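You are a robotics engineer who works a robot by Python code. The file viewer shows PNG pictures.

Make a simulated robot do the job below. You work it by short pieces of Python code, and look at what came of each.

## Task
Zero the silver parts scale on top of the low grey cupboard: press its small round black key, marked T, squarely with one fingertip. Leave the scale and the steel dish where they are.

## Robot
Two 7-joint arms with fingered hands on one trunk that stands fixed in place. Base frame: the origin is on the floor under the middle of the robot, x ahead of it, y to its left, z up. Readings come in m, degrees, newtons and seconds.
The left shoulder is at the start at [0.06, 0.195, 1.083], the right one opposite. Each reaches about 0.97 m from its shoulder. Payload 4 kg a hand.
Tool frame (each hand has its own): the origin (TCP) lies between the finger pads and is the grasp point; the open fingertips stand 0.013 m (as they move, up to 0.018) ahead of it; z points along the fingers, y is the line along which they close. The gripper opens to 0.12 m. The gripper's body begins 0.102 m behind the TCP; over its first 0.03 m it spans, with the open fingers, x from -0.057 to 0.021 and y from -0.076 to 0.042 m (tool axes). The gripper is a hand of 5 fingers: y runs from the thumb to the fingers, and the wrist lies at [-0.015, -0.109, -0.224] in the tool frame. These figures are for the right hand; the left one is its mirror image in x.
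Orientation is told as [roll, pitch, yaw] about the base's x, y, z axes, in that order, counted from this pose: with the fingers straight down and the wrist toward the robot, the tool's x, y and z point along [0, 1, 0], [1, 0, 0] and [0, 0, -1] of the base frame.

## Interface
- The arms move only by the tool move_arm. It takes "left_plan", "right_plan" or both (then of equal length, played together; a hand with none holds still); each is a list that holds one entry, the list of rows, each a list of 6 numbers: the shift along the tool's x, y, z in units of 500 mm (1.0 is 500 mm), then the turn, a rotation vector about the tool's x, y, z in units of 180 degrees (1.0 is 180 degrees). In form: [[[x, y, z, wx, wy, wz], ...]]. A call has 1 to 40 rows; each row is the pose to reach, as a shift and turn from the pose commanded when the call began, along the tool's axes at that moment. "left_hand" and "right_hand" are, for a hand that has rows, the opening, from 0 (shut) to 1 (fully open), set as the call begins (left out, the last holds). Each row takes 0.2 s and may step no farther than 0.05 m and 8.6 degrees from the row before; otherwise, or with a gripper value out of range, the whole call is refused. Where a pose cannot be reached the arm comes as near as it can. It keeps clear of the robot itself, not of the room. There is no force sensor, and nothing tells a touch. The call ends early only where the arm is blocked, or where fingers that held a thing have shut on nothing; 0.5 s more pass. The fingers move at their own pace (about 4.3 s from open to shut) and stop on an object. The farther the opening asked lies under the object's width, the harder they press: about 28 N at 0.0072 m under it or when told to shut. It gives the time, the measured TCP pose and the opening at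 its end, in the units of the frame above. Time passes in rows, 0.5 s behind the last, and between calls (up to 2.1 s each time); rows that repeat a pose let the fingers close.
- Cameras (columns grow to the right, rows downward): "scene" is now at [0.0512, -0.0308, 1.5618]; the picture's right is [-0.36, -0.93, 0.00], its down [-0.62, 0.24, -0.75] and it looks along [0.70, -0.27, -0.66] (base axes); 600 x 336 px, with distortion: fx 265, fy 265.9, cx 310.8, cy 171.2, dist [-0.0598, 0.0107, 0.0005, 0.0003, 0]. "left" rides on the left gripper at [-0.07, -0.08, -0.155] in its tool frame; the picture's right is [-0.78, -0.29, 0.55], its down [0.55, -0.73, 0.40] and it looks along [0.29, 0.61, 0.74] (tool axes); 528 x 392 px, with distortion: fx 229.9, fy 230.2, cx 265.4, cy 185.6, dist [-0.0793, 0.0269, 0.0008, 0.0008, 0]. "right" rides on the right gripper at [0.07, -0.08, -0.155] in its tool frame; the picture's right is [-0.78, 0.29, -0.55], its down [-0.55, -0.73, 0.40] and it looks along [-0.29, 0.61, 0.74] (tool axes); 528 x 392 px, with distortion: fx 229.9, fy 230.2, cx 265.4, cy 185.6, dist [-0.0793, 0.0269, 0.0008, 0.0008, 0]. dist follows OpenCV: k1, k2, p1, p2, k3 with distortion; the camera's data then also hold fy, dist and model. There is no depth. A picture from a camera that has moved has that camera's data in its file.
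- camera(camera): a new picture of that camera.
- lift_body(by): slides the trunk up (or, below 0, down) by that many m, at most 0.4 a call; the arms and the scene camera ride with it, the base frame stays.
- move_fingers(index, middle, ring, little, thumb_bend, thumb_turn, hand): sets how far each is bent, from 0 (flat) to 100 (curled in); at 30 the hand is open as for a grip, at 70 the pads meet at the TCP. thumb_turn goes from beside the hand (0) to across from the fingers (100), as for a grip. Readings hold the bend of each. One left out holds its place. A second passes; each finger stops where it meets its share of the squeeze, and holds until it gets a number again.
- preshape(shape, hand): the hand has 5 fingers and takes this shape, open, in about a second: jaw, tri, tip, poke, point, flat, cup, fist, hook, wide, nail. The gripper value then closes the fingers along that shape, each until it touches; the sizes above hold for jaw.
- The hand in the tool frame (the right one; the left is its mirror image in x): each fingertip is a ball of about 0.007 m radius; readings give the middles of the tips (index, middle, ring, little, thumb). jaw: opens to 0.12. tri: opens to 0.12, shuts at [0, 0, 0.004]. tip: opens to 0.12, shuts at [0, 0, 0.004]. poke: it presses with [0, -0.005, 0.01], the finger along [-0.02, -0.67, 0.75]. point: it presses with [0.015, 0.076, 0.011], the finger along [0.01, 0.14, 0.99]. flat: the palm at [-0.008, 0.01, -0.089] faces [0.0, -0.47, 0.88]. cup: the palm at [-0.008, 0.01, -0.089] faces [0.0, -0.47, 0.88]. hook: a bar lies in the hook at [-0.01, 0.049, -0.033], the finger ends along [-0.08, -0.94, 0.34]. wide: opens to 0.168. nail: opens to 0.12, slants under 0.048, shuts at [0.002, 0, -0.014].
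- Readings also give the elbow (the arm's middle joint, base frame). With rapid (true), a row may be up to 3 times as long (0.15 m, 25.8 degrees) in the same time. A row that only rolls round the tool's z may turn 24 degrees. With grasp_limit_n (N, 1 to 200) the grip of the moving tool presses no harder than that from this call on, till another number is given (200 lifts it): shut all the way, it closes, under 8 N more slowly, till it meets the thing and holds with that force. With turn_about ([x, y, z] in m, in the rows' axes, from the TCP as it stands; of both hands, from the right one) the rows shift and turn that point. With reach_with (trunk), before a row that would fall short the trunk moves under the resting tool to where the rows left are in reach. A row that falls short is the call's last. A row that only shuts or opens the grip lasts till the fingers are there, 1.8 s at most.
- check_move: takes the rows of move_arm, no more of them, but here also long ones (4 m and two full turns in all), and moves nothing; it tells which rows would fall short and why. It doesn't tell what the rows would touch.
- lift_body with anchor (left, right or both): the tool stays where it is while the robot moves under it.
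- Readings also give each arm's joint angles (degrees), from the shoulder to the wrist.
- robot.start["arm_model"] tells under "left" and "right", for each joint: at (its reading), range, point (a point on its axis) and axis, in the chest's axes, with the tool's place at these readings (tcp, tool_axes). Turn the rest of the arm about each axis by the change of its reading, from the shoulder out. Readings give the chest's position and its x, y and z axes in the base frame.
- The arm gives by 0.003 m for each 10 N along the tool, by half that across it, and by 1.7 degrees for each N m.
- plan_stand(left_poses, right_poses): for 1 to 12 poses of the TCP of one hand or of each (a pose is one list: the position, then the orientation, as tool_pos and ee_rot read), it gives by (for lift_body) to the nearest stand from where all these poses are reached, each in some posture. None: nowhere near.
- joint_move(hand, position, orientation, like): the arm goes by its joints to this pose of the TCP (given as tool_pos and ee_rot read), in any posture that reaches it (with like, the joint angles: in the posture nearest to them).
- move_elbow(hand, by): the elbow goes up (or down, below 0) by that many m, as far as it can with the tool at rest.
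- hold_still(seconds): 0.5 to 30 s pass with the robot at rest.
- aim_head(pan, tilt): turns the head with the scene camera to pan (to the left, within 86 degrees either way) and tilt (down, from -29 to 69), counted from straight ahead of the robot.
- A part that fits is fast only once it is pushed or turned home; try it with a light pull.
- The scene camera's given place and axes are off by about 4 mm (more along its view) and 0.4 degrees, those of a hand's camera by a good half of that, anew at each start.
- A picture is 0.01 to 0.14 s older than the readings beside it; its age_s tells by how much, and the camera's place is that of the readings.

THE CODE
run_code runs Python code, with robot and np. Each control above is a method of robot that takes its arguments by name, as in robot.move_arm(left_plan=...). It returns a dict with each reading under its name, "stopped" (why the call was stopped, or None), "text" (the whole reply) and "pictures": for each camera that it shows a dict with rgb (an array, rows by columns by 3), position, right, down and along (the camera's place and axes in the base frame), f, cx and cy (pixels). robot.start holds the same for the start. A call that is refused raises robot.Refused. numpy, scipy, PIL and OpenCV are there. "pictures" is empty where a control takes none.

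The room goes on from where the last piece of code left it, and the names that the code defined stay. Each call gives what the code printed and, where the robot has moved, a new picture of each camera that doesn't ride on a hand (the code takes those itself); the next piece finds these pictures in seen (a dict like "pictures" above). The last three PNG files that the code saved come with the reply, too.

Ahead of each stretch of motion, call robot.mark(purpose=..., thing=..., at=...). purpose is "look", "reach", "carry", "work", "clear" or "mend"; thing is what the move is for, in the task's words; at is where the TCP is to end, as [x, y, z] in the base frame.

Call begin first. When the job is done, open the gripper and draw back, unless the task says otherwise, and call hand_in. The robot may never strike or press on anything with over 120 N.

Request:
begin()

```text
The code runs in /workdir/runs/start0.
t: 0.0
left_tool_pos: [0.5763, 0.2408, 1.0682]
left_ee_rot: [0.1, 0.1, 0.0]
left_finger_gap: 0.1197
left_shape: jaw
left_bend: [30.0, 30.0, 30.0, 30.0, 30.0, 97.0]
left_fingertips: [[-0.007, 0.0672, 0.0052], [0.011, 0.0668, 0.0048], [0.0277, 0.0682, -0.0002], [0.0433, 0.0688, -0.0178], [0.0001, -0.0665, 0.0018]]
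left_joint angles: [-9.6, 4.4, -1.7, 120.5, -50.0, 27.4, 40.8]
left_elbow: [0.1249, 0.3046, 1.4141]
right_tool_pos: [0.4723, -0.2964, 1.0207]
right_ee_rot: [0.0, 0.2, 0.0]
right_finger_gap: 0.1197
right_shape: jaw
right_bend: [30.0, 30.0, 30.0, 30.0, 30.0, 97.0]
right_fingertips: [[0.0067, 0.0674, 0.0045], [-0.011, 0.0669, 0.0049], [-0.0281, 0.068, 0.0007], [-0.043, 0.0691, -0.0178], [0.0004, -0.0673, 0.002]]
right_joint angles: [23.8, -9.6, 20.2, 139.2, -45.7, 15.2, 31.3]
right_elbow: [0.0434, -0.2969, 1.422]
trunk travel left (down, up): [-0.505, 0.085]
chest position: [0.0012, -0.0002, 1.0841]
chest axes: [[1.0, 0.0, -0.0011], [0.0, 1.0, 0.0001], [0.0011, -0.0001, 1.0]]
head pan, tilt: [-21.1, 41.3]
at 0 s; pictures: scene
```

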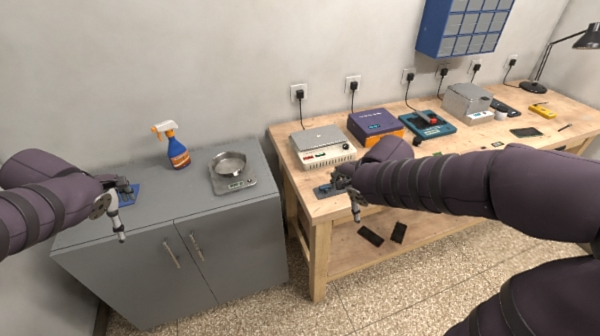

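```python
from PIL import Image
import cv2
s=robot.start
print(s.keys())
p=s['pictures']['scene']
print({k:v for k,v in p.items() if k!='rgb'})
im=Image.fromarray(p['rgb']); im.crop((190,135,290,210)).resize((1200,900),Image.BICUBIC).save('a.png')
for c in ['left','right']:
    r=robot.camera(camera=c); q=r['pictures'][c]
    print({k:v for k,v in q.items() if k!='rgb'})
    Image.fromarray(q['rgb']).resize((1056,784),Image.BICUBIC).save(c+'.png')
print(s['arm_model'])
```

```text
dict_keys(['stopped', 'text', 't', 'left_tool_pos', 'left_ee_rot', 'left_finger_gap', 'left_shape', 'left_bend', 'left_fingertips', 'left_joint angles', 'left_elbow', 'right_tool_pos', 'right_ee_rot', 'right_finger_gap', 'right_shape', 'right_bend', 'right_fingertips', 'right_joint angles', 'right_elbow', 'trunk travel left (down, up)', 'chest position', 'chest axes', 'head pan, tilt', 'pictures', 'arm_model'])
{'position': array([ 0.0512, -0.0308,  1.5618]), 'right': array([-3.599e-01, -9.330e-01,  3.000e-04]), 'down': array([-0.6162,  0.2374, -0.751 ]), 'along': array([ 0.7006, -0.2705, -0.6603]), 'f': 265.0, 'cx': 310.8, 'cy': 171.2, 'fy': 265.9, 'dist': array([-0.0598,  0.0107,  0.0005,  0.0003,  0.    ]), 'model': 'radial', 'age_s': 0.041}
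{'position': array([0.4971, 0.1697, 1.2235]), 'right': array([-0.2917, -0.7854, -0.546 ]), 'down': array([-0.7355,  0.5492, -0.3968]), 'along': array([ 0.6114,  0.2859, -0.7378]), 'f': 229.9, 'cx': 265.4, 'cy': 185.6, 'fy': 230.2, 'dist': array([-0.0793,  0.0269,  0.0008,  0.0008,  0.    ]), 'model': 'radial', 'age_s': 0.027}
{'position': array([ 0.3947, -0.2265,  1.1737]), 'right': array([ 0.2918, -0.785 ,  0.5465]), 'down': array([-0.7353, -0.5494, -0.3968]), 'along': array([ 0.6117, -0.2861, -0.7376]), 'f': 229.9, 'cx': 265.4, 'cy': 185.6, 'fy': 230.2, 'dist': array([-0.0793,  0.0269,  0.0008,  0.0008,  0.    ]), 'model': 'radial', 'age_s': 0.049}
{'left': {'at': [-9.6, 4.41, -1.73, 120.53, -49.96, 27.35, 40.83], 'range': [[-129.0, 129.0], [-84.0, 118.0], [-147.0, 147.0], [2.0, 147.0], [-164.0, 164.0], [-115.0, 115.0], [-172.0, 172.0]], 'point': [[0.0589, 0.1377, -0.1558], [0.0588, 0.1947, 0.0003], [0.0667, 0.2296, 0.0998], [0.1223, 0.3051, 0.331], [0.2356, 0.2788, 0.3046], [0.465, 0.2556, 0.2101], [0.5072, 0.2556, 0.1543]], 'axis': [[-0.0011, 0.343, 0.9394], [0.1672, 0.9262, -0.338], [-0.0747, -0.3299, -0.9411], [0.1374, 0.9313, -0.3374], [-0.8128, 0.3007, 0.499], [0.5219, 0.7565, 0.3941], [-0.6029, 0.0002, 0.7978]], 'slides': [False, False, False, False, False, False, False], 'tcp': [0.5739, 0.2405, -0.0134], 'tool_axes': [[0.0003, 1.0, -0.0001], [1.0, -0.0003, 0.0014], [0.0014, -0.0001, -1.0]]}, 'right': {'at': [23.83, -9.61, 20.19, 139.19, -45.74, 15.25, 31.33], 'range': [[-129.0, 129.0], [-84.0, 118.0], [-147.0, 147.0], [2.0, 147.0], [-164.0, 164.0], [-115.0, 115.0], [-172.0, 172.0]], 'point': [[0.0589, -0.1376, -0.1558], [0.0588, -0.1946, 0.0004], [0.0425, -0.2236, 0.1007], [0.0417, -0.2954, 0.3396], [0.1521, -0.2898, 0.2948], [0.362, -0.3122, 0.1625], [0.4042,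 -0.3122, 0.1066]], 'axis': [[0.0011, 0.3428, -0.9394], [0.4037, 0.8593, 0.3141], [-0.1538, -0.2746, 0.9492], [0.0677, 0.9554, 0.2874], [0.7607, 0.137, -0.6345], [-0.4151, 0.8541, -0.3133], [0.6027, 0.0002, -0.798]], 'slides': [False, False, False, False, False, False, False], 'tcp': [0.4709, -0.2972, -0.0611], 'tool_axes': [[-0.0002, 1.0, 0.0001], [1.0, 0.0002, 0.0011], [0.0011, 0.0001, -1.0]]}}
at 0 s; pictures: a.png, left.png, right.png
```

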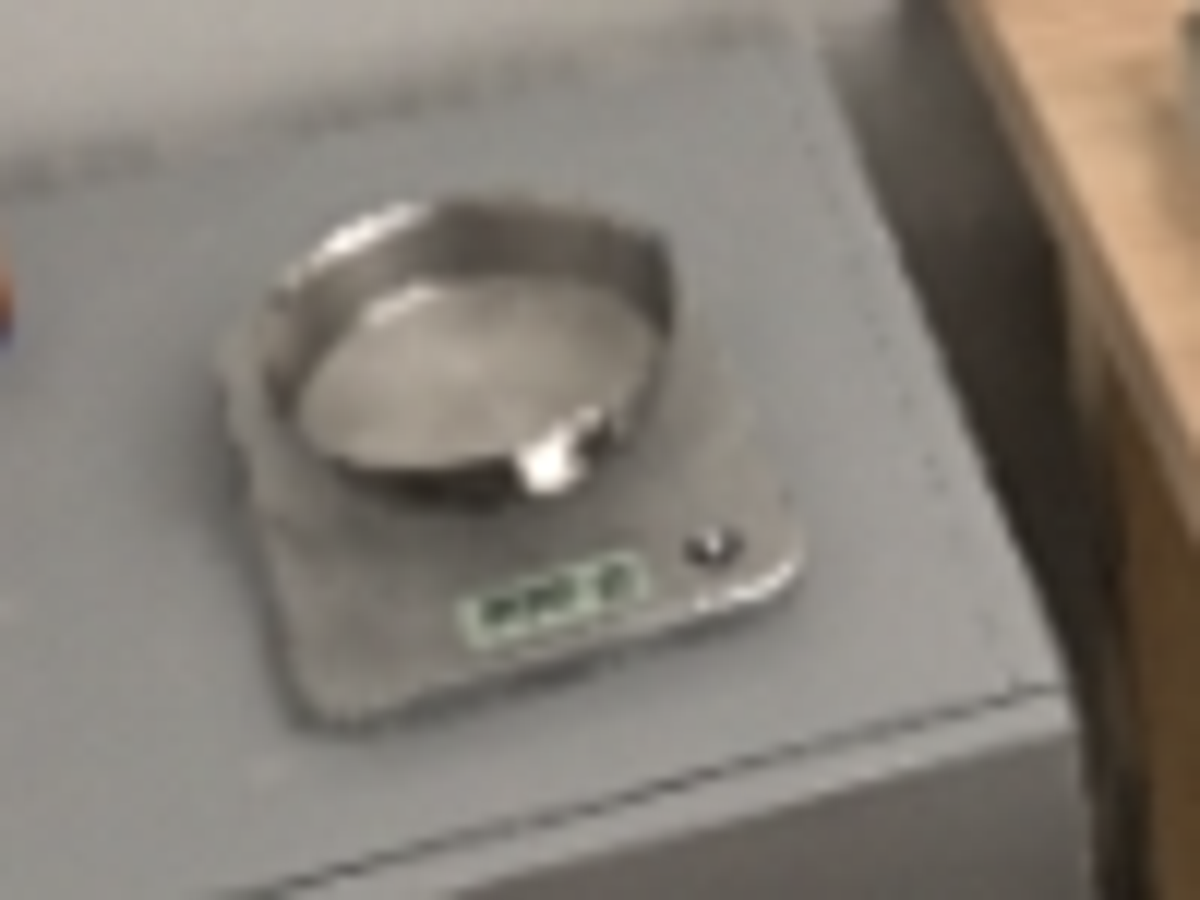

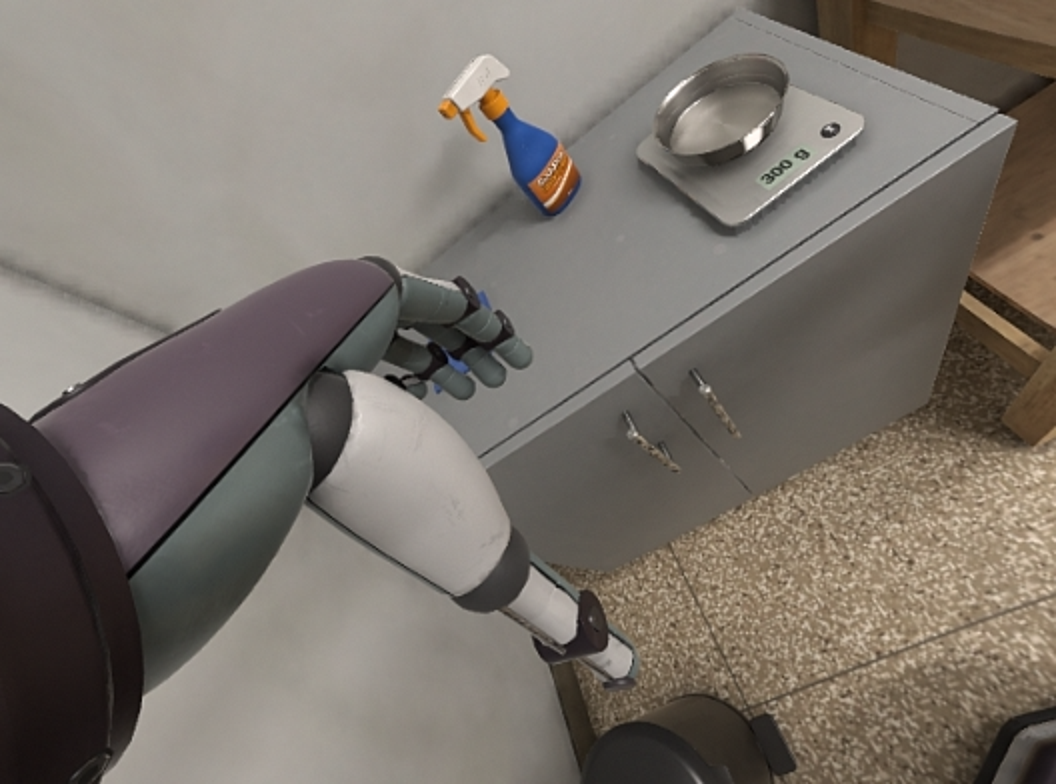

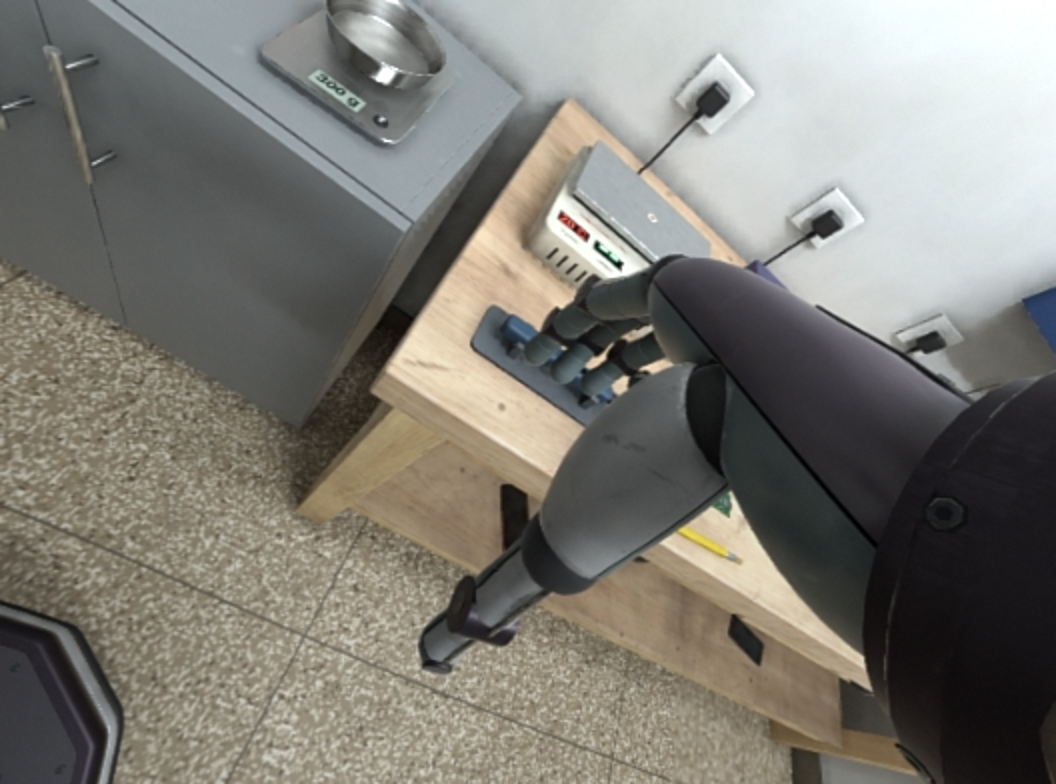

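```python
from scipy.spatial.transform import Rotation as Rot
P0={'scene':p}
for c in ['left','right']:
    P0[c]=robot.camera(camera=c)['pictures'][c]
def ray(q,uv):
    K=np.array([[q['f'],0,q['cx']],[0,q['fy'],q['cy']],[0,0,1.]])
    n=cv2.undistortPoints(np.array([[uv]],float),K,np.array(q['dist']))[0,0]
    d=n[0]*q['right']+n[1]*q['down']+q['along']
    return np.array(q['position']),d/np.linalg.norm(d)
def proj(q,X):
    d=np.array(X)-q['position']; v=np.array([d@q['right'],d@q['down'],d@q['along']])
    K=np.array([[q['f'],0,q['cx']],[0,q['fy'],q['cy']],[0,0,1.]])
    return cv2.projectPoints(v[None],np.zeros(3),np.zeros(3),K,np.array(q['dist']))[0][0,0]
def tri(rs):
    A=np.zeros((3,3));b=np.zeros(3)
    for o,d in rs:
        M=np.eye(3)-np.outer(d,d);A+=M;b+=M@o
    X=np.linalg.solve(A,b)
    return X,[np.linalg.norm(np.cross(X-o,d)) for o,d in rs]
def crop(q,c,h,name,S=900):
    x0,y0=int(round(c[0]-h)),int(round(c[1]-h))
    Image.fromarray(q['rgb']).crop((x0,y0,x0+2*h,y0+2*h)).resize((S,S),Image.BICUBIC).save(name)
    print(name,'origin',x0,y0,'scale',S/(2*h))
crop(P0['left'],(400,70),45,'a.png')
crop(P0['right'],(180,45),45,'b.png')
uv={'scene':(190+712/12-.5,135+547/12-.5),'left':(830/2-.5,130/2-.5),'right':(380.5/2-.5,121/2-.5)}
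print(tri([ray(P0[c],uv[c]) for c in uv]))
```

```text
a.png origin 355 25 scale 10.0
b.png origin 135 0 scale 10.0
(array([ 0.86929926, -0.07859807,  0.820862  ]), [np.float64(0.005487669226070281), np.float64(0.0013318956771432226), np.float64(0.004444848205544197)])
at 0 s; pictures: a.png, b.png
```

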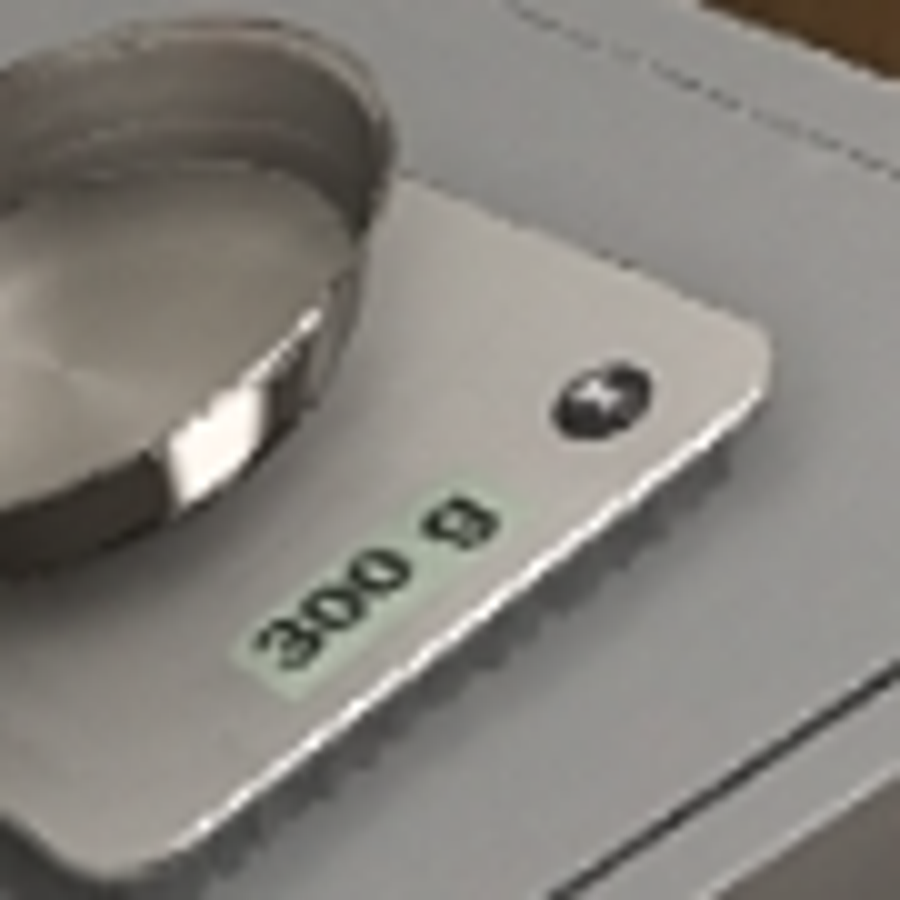

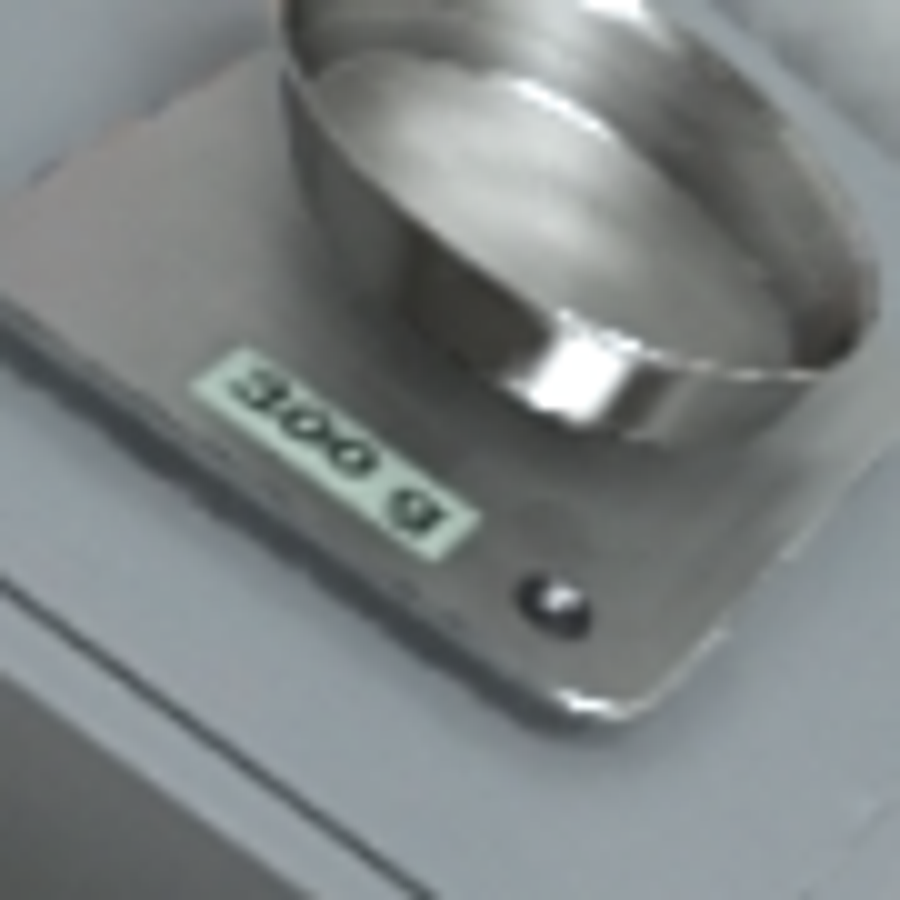

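```python
uv={'scene':(190+712/12-.5,135+547/12-.5),'left':(355+60.2-.5,25+40.1-.5),'right':(135+55.4-.5,60.4-.5)}
R0={c:ray(P0[c],uv[c]) for c in uv}
print('all',tri(list(R0.values())));print('hands',tri([R0['left'],R0['right']]))
key=tri(list(R0.values()))[0]
def onz(q,uv,z):
    o,d=ray(q,uv);return o+d*(z-o[2])/d[2]
print('bench corner',tri([ray(P0['scene'],(311,219)),ray(P0['right'],(385/2,371/2))]))
print('cupboard corner',tri([ray(P0['scene'],(279.3,194.3)),ray(P0['right'],(405/2,232/2)),ray(P0['left'],(1017/2,122/2))]))
for u in [(55.2,41),(65.3,39),(60,36.3),(60,44)]: print('key edge',onz(P0['left'],(355+u[0]-.5,25+u[1]-.5),key[2]))
for u in [(5,57),(20,51),(30,42),(35,30)]: print('dish foot',onz(P0['left'],(355+u[0]-.5,25+u[1]-.5),key[2]))
B=np.array([[0,1,0],[1,0,0],[0,0,-1.]]).T
def Rof(e): return Rot.from_euler('xyz',e,degrees=True).as_matrix()@B
tipT=np.array([0.015,0.076,0.011]); fdir=np.array([0.01,0.14,0.99])
Rg=Rof([0,8,0]); print('finger dir',Rg@fdir)
def rows_for(p0,Ra,poses):
    out=[]
    for pp,RR in poses:
        out.append([*(Ra.T@(pp-p0)/0.5),*(Rot.from_matrix(Ra.T@RR).as_rotvec()/np.pi)])
    return [[list(map(float,r)) for r in out]]
p0=np.array(s['right_tool_pos']);Ra=Rof(s['right_ee_rot'])
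hov=key+[0,0,0.06]-Rg@tipT
N=16;poses=[]
for i in range(1,N+1):
    t=i/N;u=3*t*t-2*t**3
    ctrl=np.array([*(p0[:2]*0.3+hov[:2]*0.7),p0[2]])
    pp=(1-u)**2*p0+2*u*(1-u)*ctrl+u*u*hov
    poses.append((pp,Ra@Rot.from_rotvec(u*Rot.from_matrix(Ra.T@Rg).as_rotvec()).as_matrix()))
print(hov,np.linalg.norm(np.diff([p0]+[a for a,b in poses],axis=0),axis=1).max())
print(robot.check_move(right_plan=rows_for(p0,Ra,poses+[(hov-[0,0,0.035],Rg),(hov-[0,0,0.07],Rg)]))['text'])
```

```text
all (array([ 0.86901412, -0.07868558,  0.82110989]), [np.float64(0.005511628118145547), np.float64(0.001603042699462372), np.float64(0.004096371079881099)])
hands (array([ 0.86733791, -0.07936564,  0.81892324]), [np.float64(0.0013760461772481401), np.float64(0.0013760461772482602)])
bench corner (array([ 0.58613076, -0.23883423,  0.83855147]), [np.float64(0.0008498200640934935), np.float64(0.0008498200640934927)])
cupboard corner (array([ 0.76799981, -0.17636803,  0.79934897]), [np.float64(0.00583687277682249), np.float64(0.003331877553238422), np.float64(0.002666392962239409)])
key edge [ 0.87325468 -0.072324    0.82110989]
key edge [ 0.86141642 -0.08592256  0.82110989]
key edge [ 0.87616753 -0.08532775  0.82110989]
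key edge [ 0.85865501 -0.07217316  0.82110989]
dish foot [0.92422277 0.01562773 0.82110989]
dish foot [ 0.91102417 -0.01456094  0.82110989]
dish foot [ 0.91533603 -0.0425657   0.82110989]
dish foot [ 0.93710252 -0.07018592  0.82110989]
finger dir [ 8.56159673e-04  1.00000000e-02 -9.99849622e-01]
[ 0.79528465 -0.09368558  0.90257999] 0.03903120221430027
every row is in reach
right fingertips at the last pose, as now bent (base frame): [[0.861, -0.088, 0.82], [0.861, -0.105, 0.82], [0.863, -0.122, 0.825], [0.866, -0.137, 0.843], [0.729, -0.094, 0.841]]
at 0 s; pictures: scene
```

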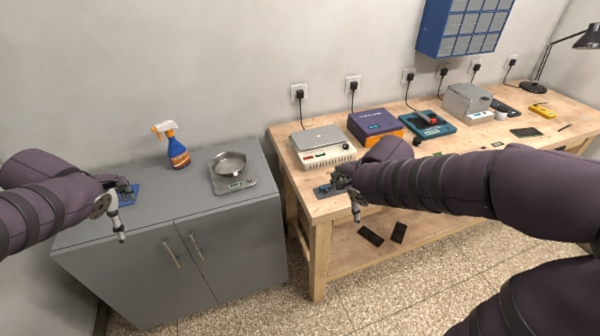

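```python
robot.mark(purpose="reach",thing="the scale's round black T key",at=[float(v) for v in hov])
r=robot.preshape(shape='point',hand='right')
print(r['right_fingertips'],r['right_bend'])
r=robot.move_arm(right_plan=rows_for(p0,Ra,poses))
print(r['text'])
cmd=hov.copy()
P1={c:robot.camera(camera=c)['pictures'][c] for c in ['left','right','scene']}
Image.fromarray(P1['right']['rgb']).resize((1056,784),Image.BICUBIC).save('right.png')
crop(P1['left'],(410,60),50,'a.png')
crop(P1['right'],(255,200),50,'b.png')
```

```text
[[0.0143, 0.0753, 0.0056], [-0.0089, -0.0113, -0.0658], [-0.0231, -0.013, -0.0704], [-0.0357, -0.0135, -0.0721], [0.0203, 0.0471, -0.0291]] [23.0, 99.0, 98.0, 96.0, 90.0, 62.0]
t: 5.8
left_tool_pos: [0.5776, 0.2408, 1.0672]
left_ee_rot: [0.1, 0.1, 0.0]
left_finger_gap: 0.1197
left_shape: jaw
left_bend: [30.0, 30.0, 30.0, 30.0, 30.0, 97.0]
left_fingertips: [[-0.007, 0.0672, 0.0052], [0.011, 0.0668, 0.0048], [0.0277, 0.0682, -0.0002], [0.0433, 0.0688, -0.0178], [0.0001, -0.0665, 0.0018]]
left_joint angles: [-9.6, 4.2, -1.7, 120.6, -49.8, 27.5, 40.7]
left_elbow: [0.1221, 0.3051, 1.4162]
right_tool_pos: [0.7971, -0.0942, 0.903]
right_ee_rot: [-0.1, 7.7, 0.2]
right_finger_gap: 0.0001
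right_shape: point
right_bend: [25.0, 100.0, 100.0, 100.0, 98.0, 88.0]
right_fingertips: [[0.014, 0.0715, 0.0074], [-0.0088, -0.0107, -0.0686], [-0.0241, -0.0129, -0.0754], [-0.0359, -0.0126, -0.0794], [0.02, 0.0443, -0.0286]]
right_joint angles: [3.2, 60.3, 28.0, 67.9, -70.8, 46.9, 48.6]
right_elbow: [0.3833, -0.2443, 1.2213]
right joints allow a turn about the tool's z of: [50.0, -50.0]
trunk travel left (down, up): [-0.505, 0.085]
chest position: [0.0025, 0.0005, 1.0836]
chest axes: [[1.0, 0.0, -0.0024], [0.0, 1.0, -0.0003], [0.0024, 0.0003, 1.0]]
head pan, tilt: [-21.1, 41.3]
a.png origin 360 10 scale 9.0
b.png origin 205 150 scale 9.0
at 6 s; pictures: scene, right.png, a.png, b.png
```

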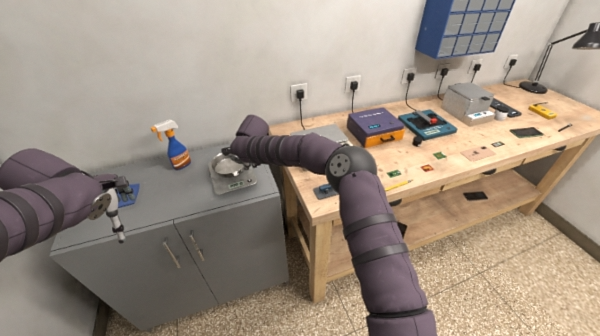

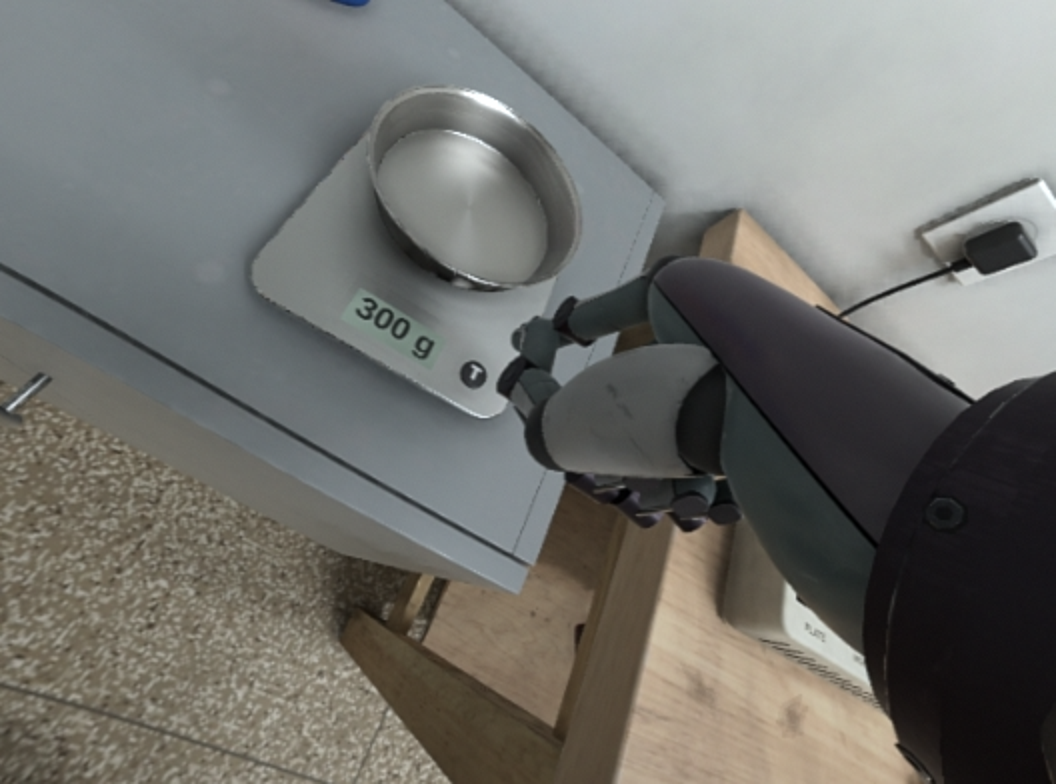

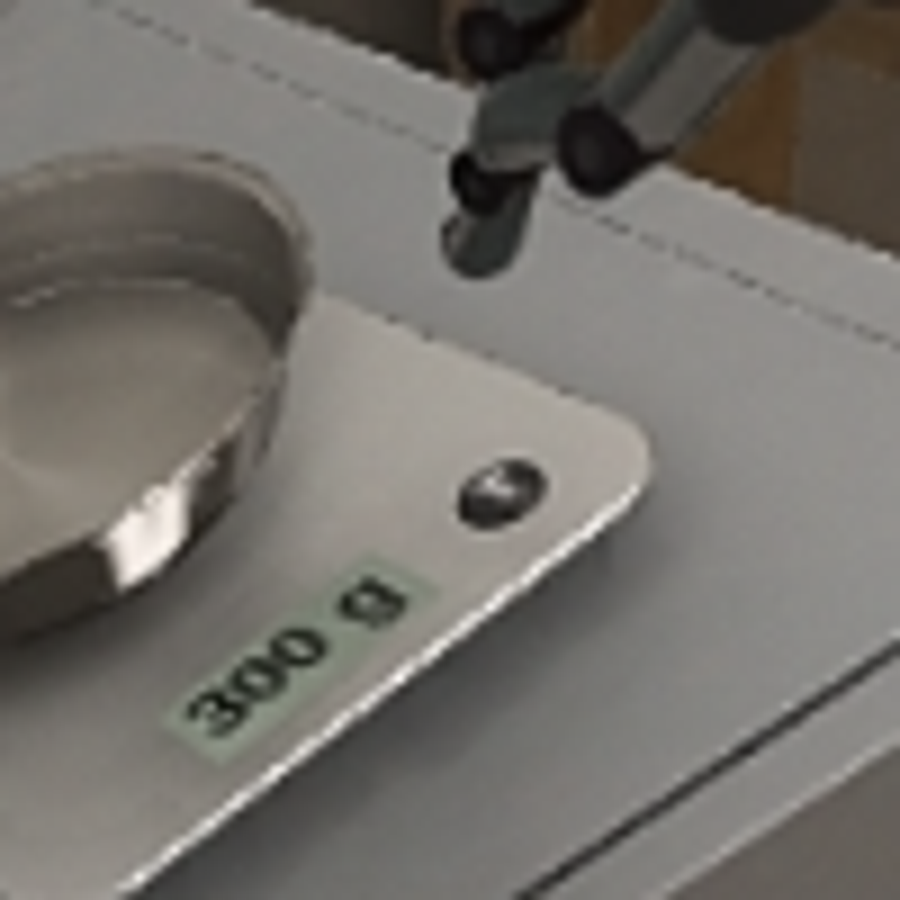

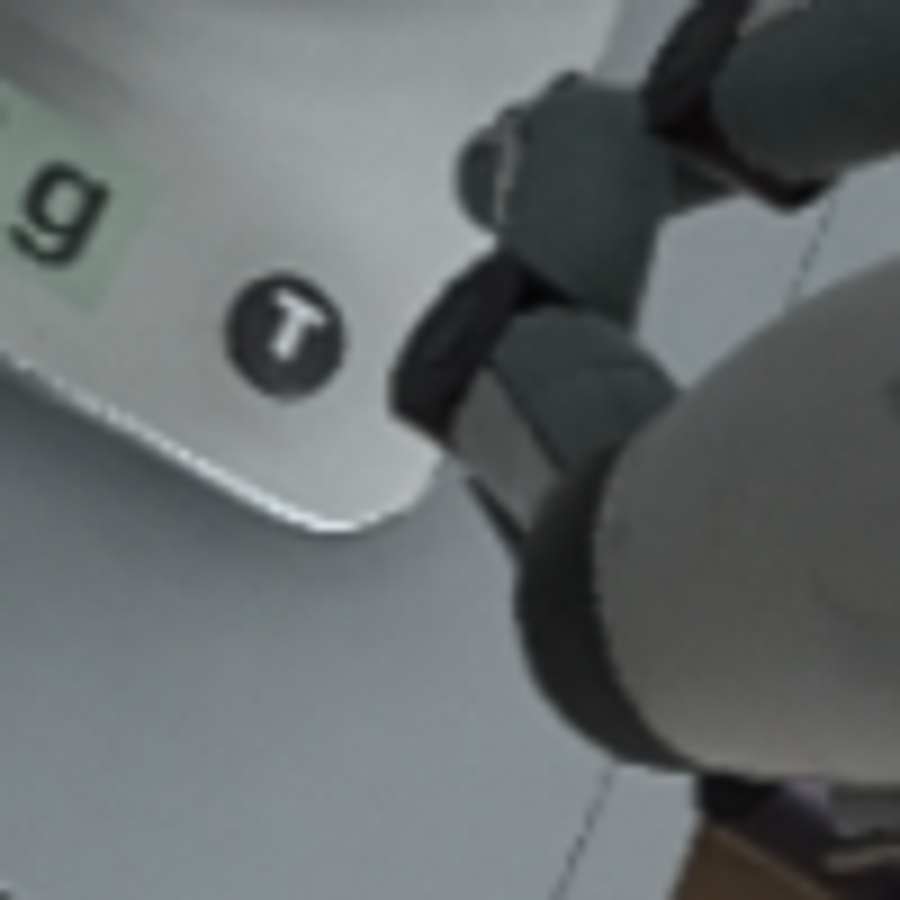

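```python
kR=(205+286/9-.5,150+336/9-.5); kL=(360+502/9-.5,10+494/9-.5)
rR=ray(P1['right'],kR); rL=ray(P1['left'],kL)
print('R1+L1',tri([rR,rL]));print('R1+R0',tri([rR,R0['right']]));print('all',tri([rR,rL,R0['right'],R0['left']]))
Rm=Rof(r['right_ee_rot']); tip=np.array(r['right_tool_pos'])+Rm@np.array(r['right_fingertips'][0])
print('tip',tip)
print('tip in right',(proj(P1['right'],tip)+.5-[205,150])*9,'tip in left',(proj(P1['left'],tip)+.5-[360,10])*9)
tL=(360+481/9-.5,10+243/9-.5); tR=(205+512/9-.5,150+177/9-.5)
print('tip seen',tri([ray(P1['right'],tR),ray(P1['left'],tL)]))
for z in [0.815,0.818,0.821,0.824]: print(z,onz(P1['right'],kR,z),onz(P1['left'],kL,z))
print({k:v for k,v in P1['right'].items() if k!='rgb'})
```

```text
R1+L1 (array([ 0.8652022 , -0.07693856,  0.82461603]), [np.float64(0.0007625097837518899), np.float64(0.0007625097837520296)])
R1+R0 (array([ 0.86834642, -0.07877547,  0.81682598]), [np.float64(0.0003846109338001904), np.float64(0.0003846109338002657)])
all (array([ 0.86801938, -0.07906837,  0.81929713]), [np.float64(0.0007364963029346587), np.float64(0.0020325854310623837), np.float64(0.0020438458945744066), np.float64(0.0009204190576997124)])
tip [ 0.86691128 -0.07996916  0.88606251]
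tip in right [536.70178975 169.03877133] tip in left [493.97388877 245.456139  ]
tip seen (array([ 0.86105229, -0.07511966,  0.89255052]), [np.float64(0.0015850749375338848), np.float64(0.0015850749375340572)])
0.815 [ 0.86959972 -0.07947314  0.815     ] [ 0.87472835 -0.0824838   0.815     ]
0.818 [ 0.86803466 -0.07883359  0.818     ] [ 0.8719702  -0.08062377  0.818     ]
0.821 [ 0.86646961 -0.07819404  0.821     ] [ 0.86921204 -0.07876375  0.821     ]
0.824 [ 0.86490455 -0.07755448  0.824     ] [ 0.86645389 -0.07690372  0.824     ]
{'position': array([ 0.7385, -0.0259,  1.0663]), 'right': array([ 0.3642, -0.7846,  0.5018]), 'down': array([-0.7802, -0.5513, -0.2956]), 'along': array([ 0.5085, -0.2838, -0.8129]), 'f': 229.9, 'cx': 265.4, 'cy': 185.6, 'fy': 230.2, 'dist': array([-0.0793,  0.0269,  0.0008,  0.0008,  0.    ]), 'model': 'radial', 'age_s': 0.043}
at 6 s; pictures: none, as the robot has not moved
```

```python
def line(d,N):
    global cmd
    ps=[]
    for i in range(1,N+1):
        t=i/N;u=3*t*t-2*t**3
        ps.append((cmd+u*np.array(d),Rg))
    rr=robot.move_arm(right_plan=rows_for(cmd,Rg,ps)); cmd=cmd+np.array(d)
    return rr
def tipof(r): return np.array(r['right_tool_pos'])+Rof(r['right_ee_rot'])@np.array(r['right_fingertips'][0])
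d=np.array([0.0003,0.0003,-0.047])
robot.mark(purpose="reach",thing="the scale's round black T key",at=[float(v) for v in cmd+d])
r=line(d,5)
print(r['stopped'],r['right_tool_pos'],r['right_ee_rot'],r['right_fingertips'][0],r['right_bend'],tipof(r))
P2={c:robot.camera(camera=c)['pictures'][c] for c in ['left','right','scene']}
crop(P2['left'],(412,58),25,'a.png')
crop(P2['right'],(255,175),30,'b.png')
tip=tipof(r)
print('tip in right',(proj(P2['right'],tip)+.5-[225,145])*15,'tip in left',(proj(P2['left'],tip)+.5-[387,33])*18)
```

```text
None [0.7967, -0.0943, 0.8582] [-0.1, 7.7, 0.2] [0.014, 0.0715, 0.0074] [25.0, 100.0, 100.0, 100.0, 98.0, 88.0] [ 0.86651128 -0.08006916  0.84126251]
a.png origin 387 33 scale 18.0
b.png origin 225 145 scale 15.0
tip in right [615.70790207 360.48312843] tip in left [533.11688816 432.57516691]
at 7 s; pictures: scene, a.png, b.png
```

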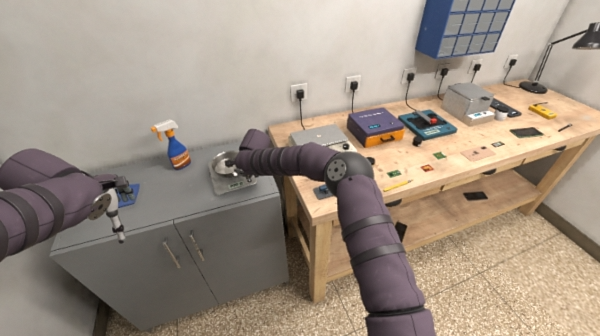

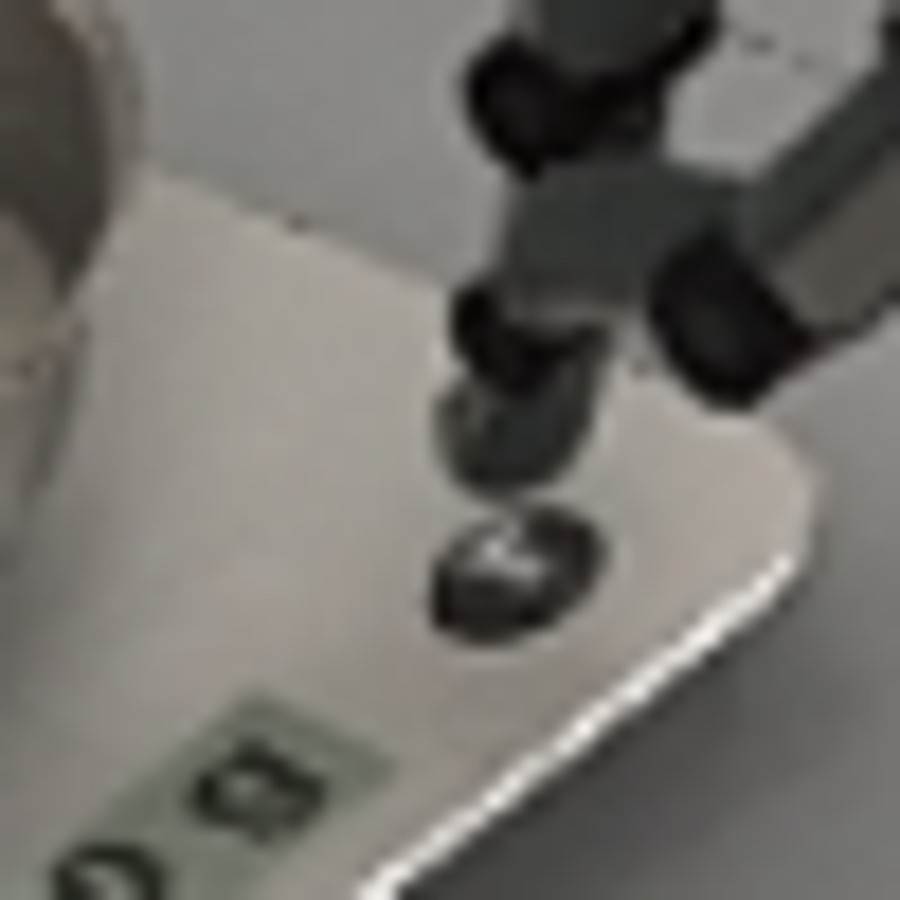

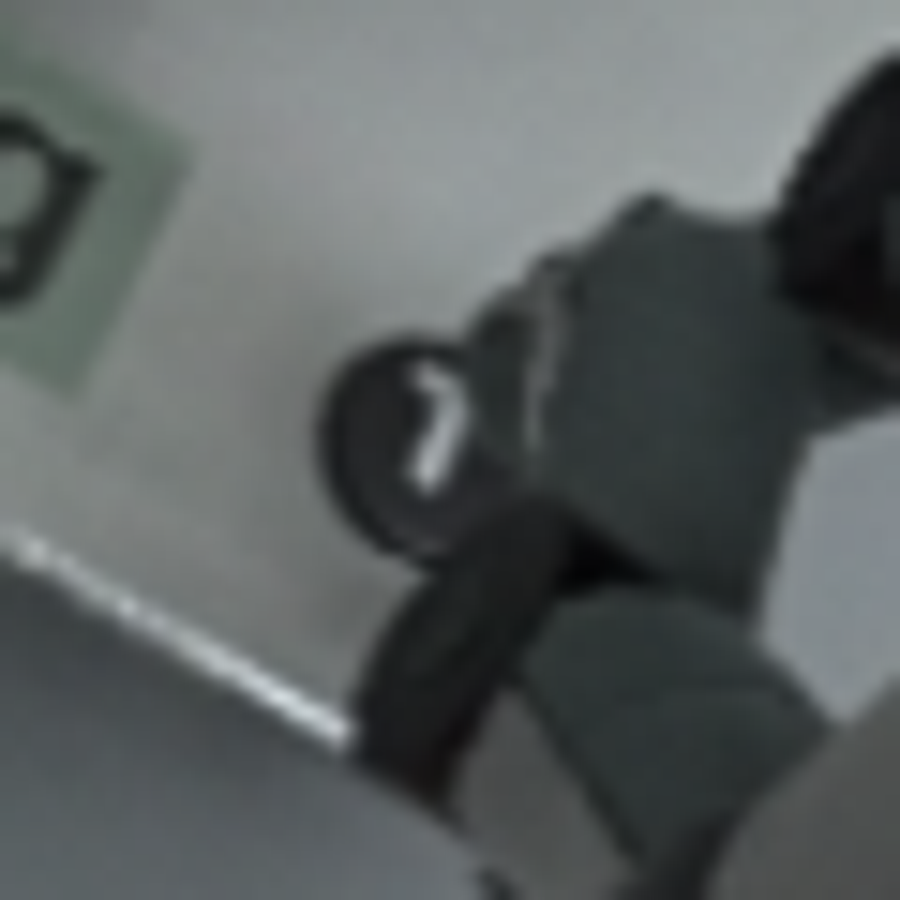

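```python
f=lambda u:(225+u[0]/15-.5,145+u[1]/15-.5); g=lambda u:(387+u[0]/18-.5,33+u[1]/18-.5)
k2=tri([ray(P2['right'],f((432,447))),ray(P2['left'],g((516,570)))])
t2=tri([ray(P2['right'],f((572,378))),ray(P2['left'],g((507,428)))])
print(k2,t2,k2[0]-t2[0])
print('right only',tri([ray(P2['right'],f((432,447))),rR,R0['right']]), tri([ray(P2['right'],f((432,447))),rR]))
print(cmd, r['text'])
```

```text
(array([ 0.86138257, -0.07442675,  0.82915905]), [np.float64(0.0009436615191108119), np.float64(0.000943661519110862)]) (array([ 0.85986132, -0.07477691,  0.84893357]), [np.float64(0.0019201059267119408), np.float64(0.0019201059267119202)]) [ 0.00152125  0.00035016 -0.01977453]
right only (array([ 0.86863978, -0.07858497,  0.81648149]), [np.float64(0.0003482372178250455), np.float64(0.000570938942759524), np.float64(0.0002611596951076794)]) (array([ 0.87107654, -0.07965128,  0.81245593]), [np.float64(0.00039374775975410025), np.float64(0.00039374775975392596)])
[ 0.79558465 -0.09338558  0.85557999] t: 7.2
left_tool_pos: [0.5775, 0.2408, 1.0672]
left_ee_rot: [0.1, 0.1, 0.0]
left_finger_gap: 0.1197
left_shape: jaw
left_bend: [30.0, 30.0, 30.0, 30.0, 30.0, 97.0]
left_fingertips: [[-0.007, 0.0672, 0.0052], [0.011, 0.0668, 0.0048], [0.0277, 0.0682, -0.0002], [0.0433, 0.0688, -0.0178], [0.0001, -0.0665, 0.0018]]
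left_joint angles: [-9.6, 4.2, -1.7, 120.7, -49.9, 27.4, 40.7]
left_elbow: [0.1221, 0.3051, 1.4162]
right_tool_pos: [0.7967, -0.0943, 0.8582]
right_ee_rot: [-0.1, 7.7, 0.2]
right_finger_gap: 0.0001
right_shape: point
right_bend: [25.0, 100.0, 100.0, 100.0, 98.0, 88.0]
right_fingertips: [[0.014, 0.0715, 0.0074], [-0.0088, -0.0107, -0.0686], [-0.0241, -0.0129, -0.0754], [-0.0359, -0.0126, -0.0794], [0.02, 0.0443, -0.0286]]
right_joint angles: [4.2, 63.4, 26.3, 69.2, -74.7, 43.0, 52.2]
right_elbow: [0.391, -0.2449, 1.2004]
right joints allow a turn about the tool's z of: [60.0, -50.0]
trunk travel left (down, up): [-0.505, 0.085]
chest position: [0.0025, 0.0005, 1.0838]
chest axes: [[1.0, 0.0, -0.0024], [0.0, 1.0, -0.0003], [0.0024, 0.0003, 1.0]]
head pan, tilt: [-21.1, 41.3]
at 7 s; pictures: none, as the robot has not moved
```

```python
d=np.array([0.0014,0.0006,-0.017])
robot.mark(purpose="work",thing="the scale's round black T key",at=[float(v) for v in cmd+d])
r=line(d,5)
print(r['stopped'],r['right_tool_pos'],r['right_ee_rot'],r['right_fingertips'][0],r['right_bend'],tipof(r),cmd)
P3={c:robot.camera(camera=c)['pictures'][c] for c in ['left','right']}
crop(P3['left'],(402,68),35,'a.png')
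crop(P3['right'],(225,160),70,'b.png')
```

```text
None [0.7976, -0.0933, 0.8398] [0.0, 7.7, 0.3] [0.0152, 0.0758, 0.0044] [25.0, 100.0, 100.0, 100.0, 99.0, 88.0] [ 0.87204638 -0.07770999  0.82528352] [ 0.79698465 -0.09278558  0.83857999]
a.png origin 367 33 scale 12.857142857142858
b.png origin 155 90 scale 6.428571428571429
at 9 s; pictures: scene, a.png, b.png
```

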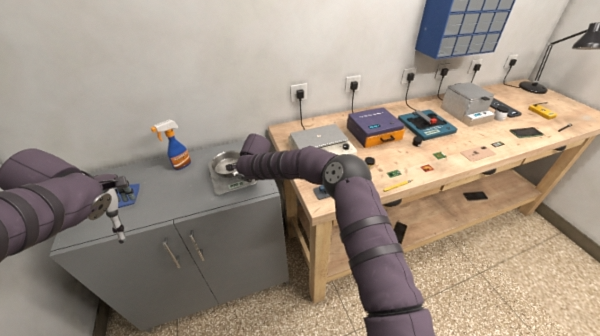

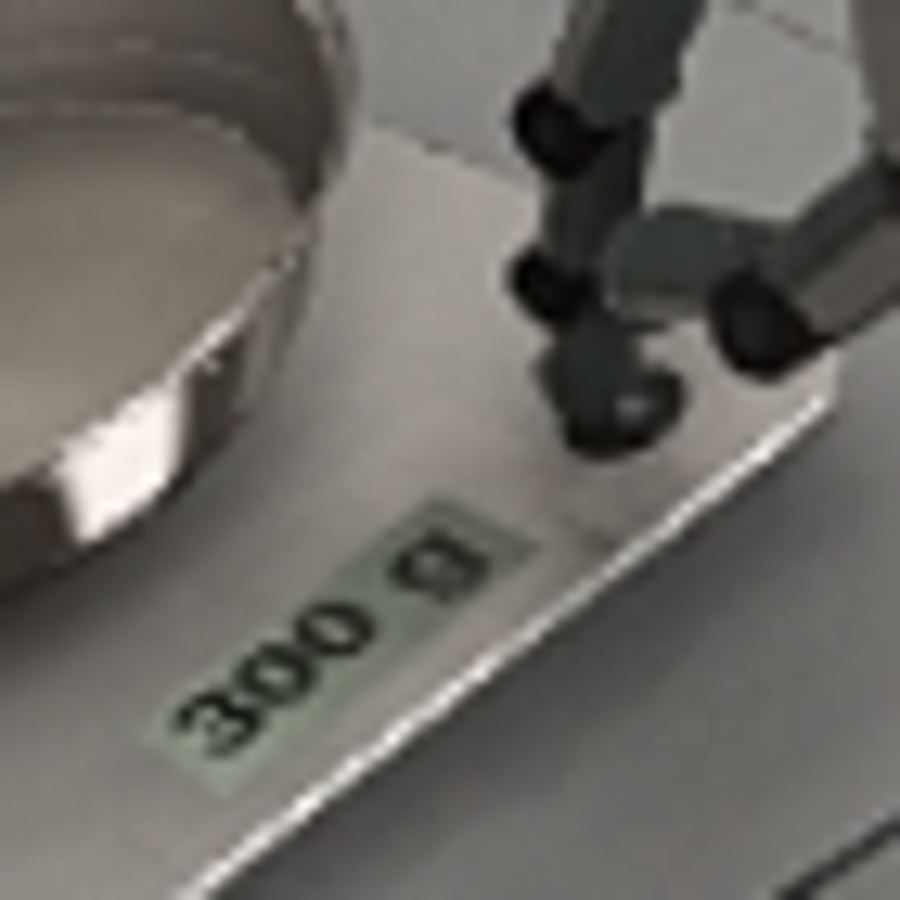

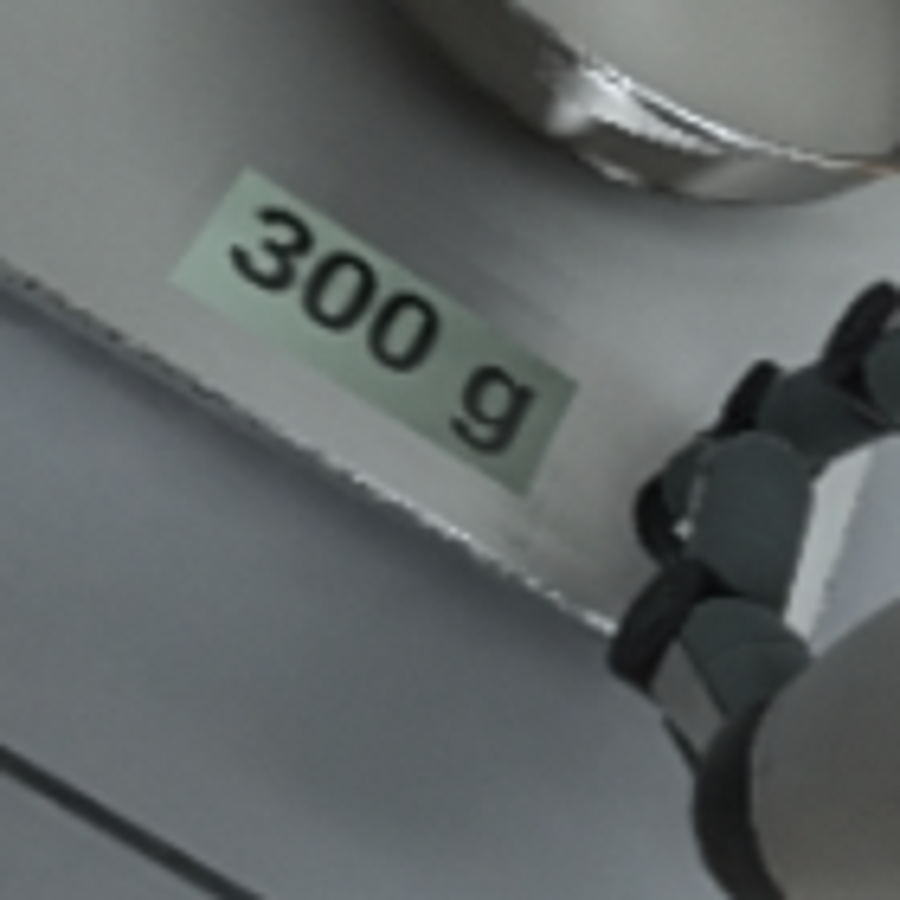

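```python
rr=robot.camera(camera='left'); print(rr['text'])
P4={c:robot.camera(camera=c)['pictures'][c] for c in ['left','right']}
def pair(A,Bq,box,name,sc):
    ims=[np.array(Image.fromarray(q['rgb']).crop(box).resize(((box[2]-box[0])*sc,(box[3]-box[1])*sc),Image.BICUBIC)) for q in (A,Bq)]
    im=np.hstack(ims); im=(255*(im/255.)**0.65).astype(np.uint8)
    Image.fromarray(im).save(name)
pair(P2['left'],P4['left'],(375,0,465,100),'a.png',8)
pair(P2['right'],P4['right'],(230,110,360,240),'b.png',6)
```

```text
taken
at 9 s; pictures: a.png, b.png
```

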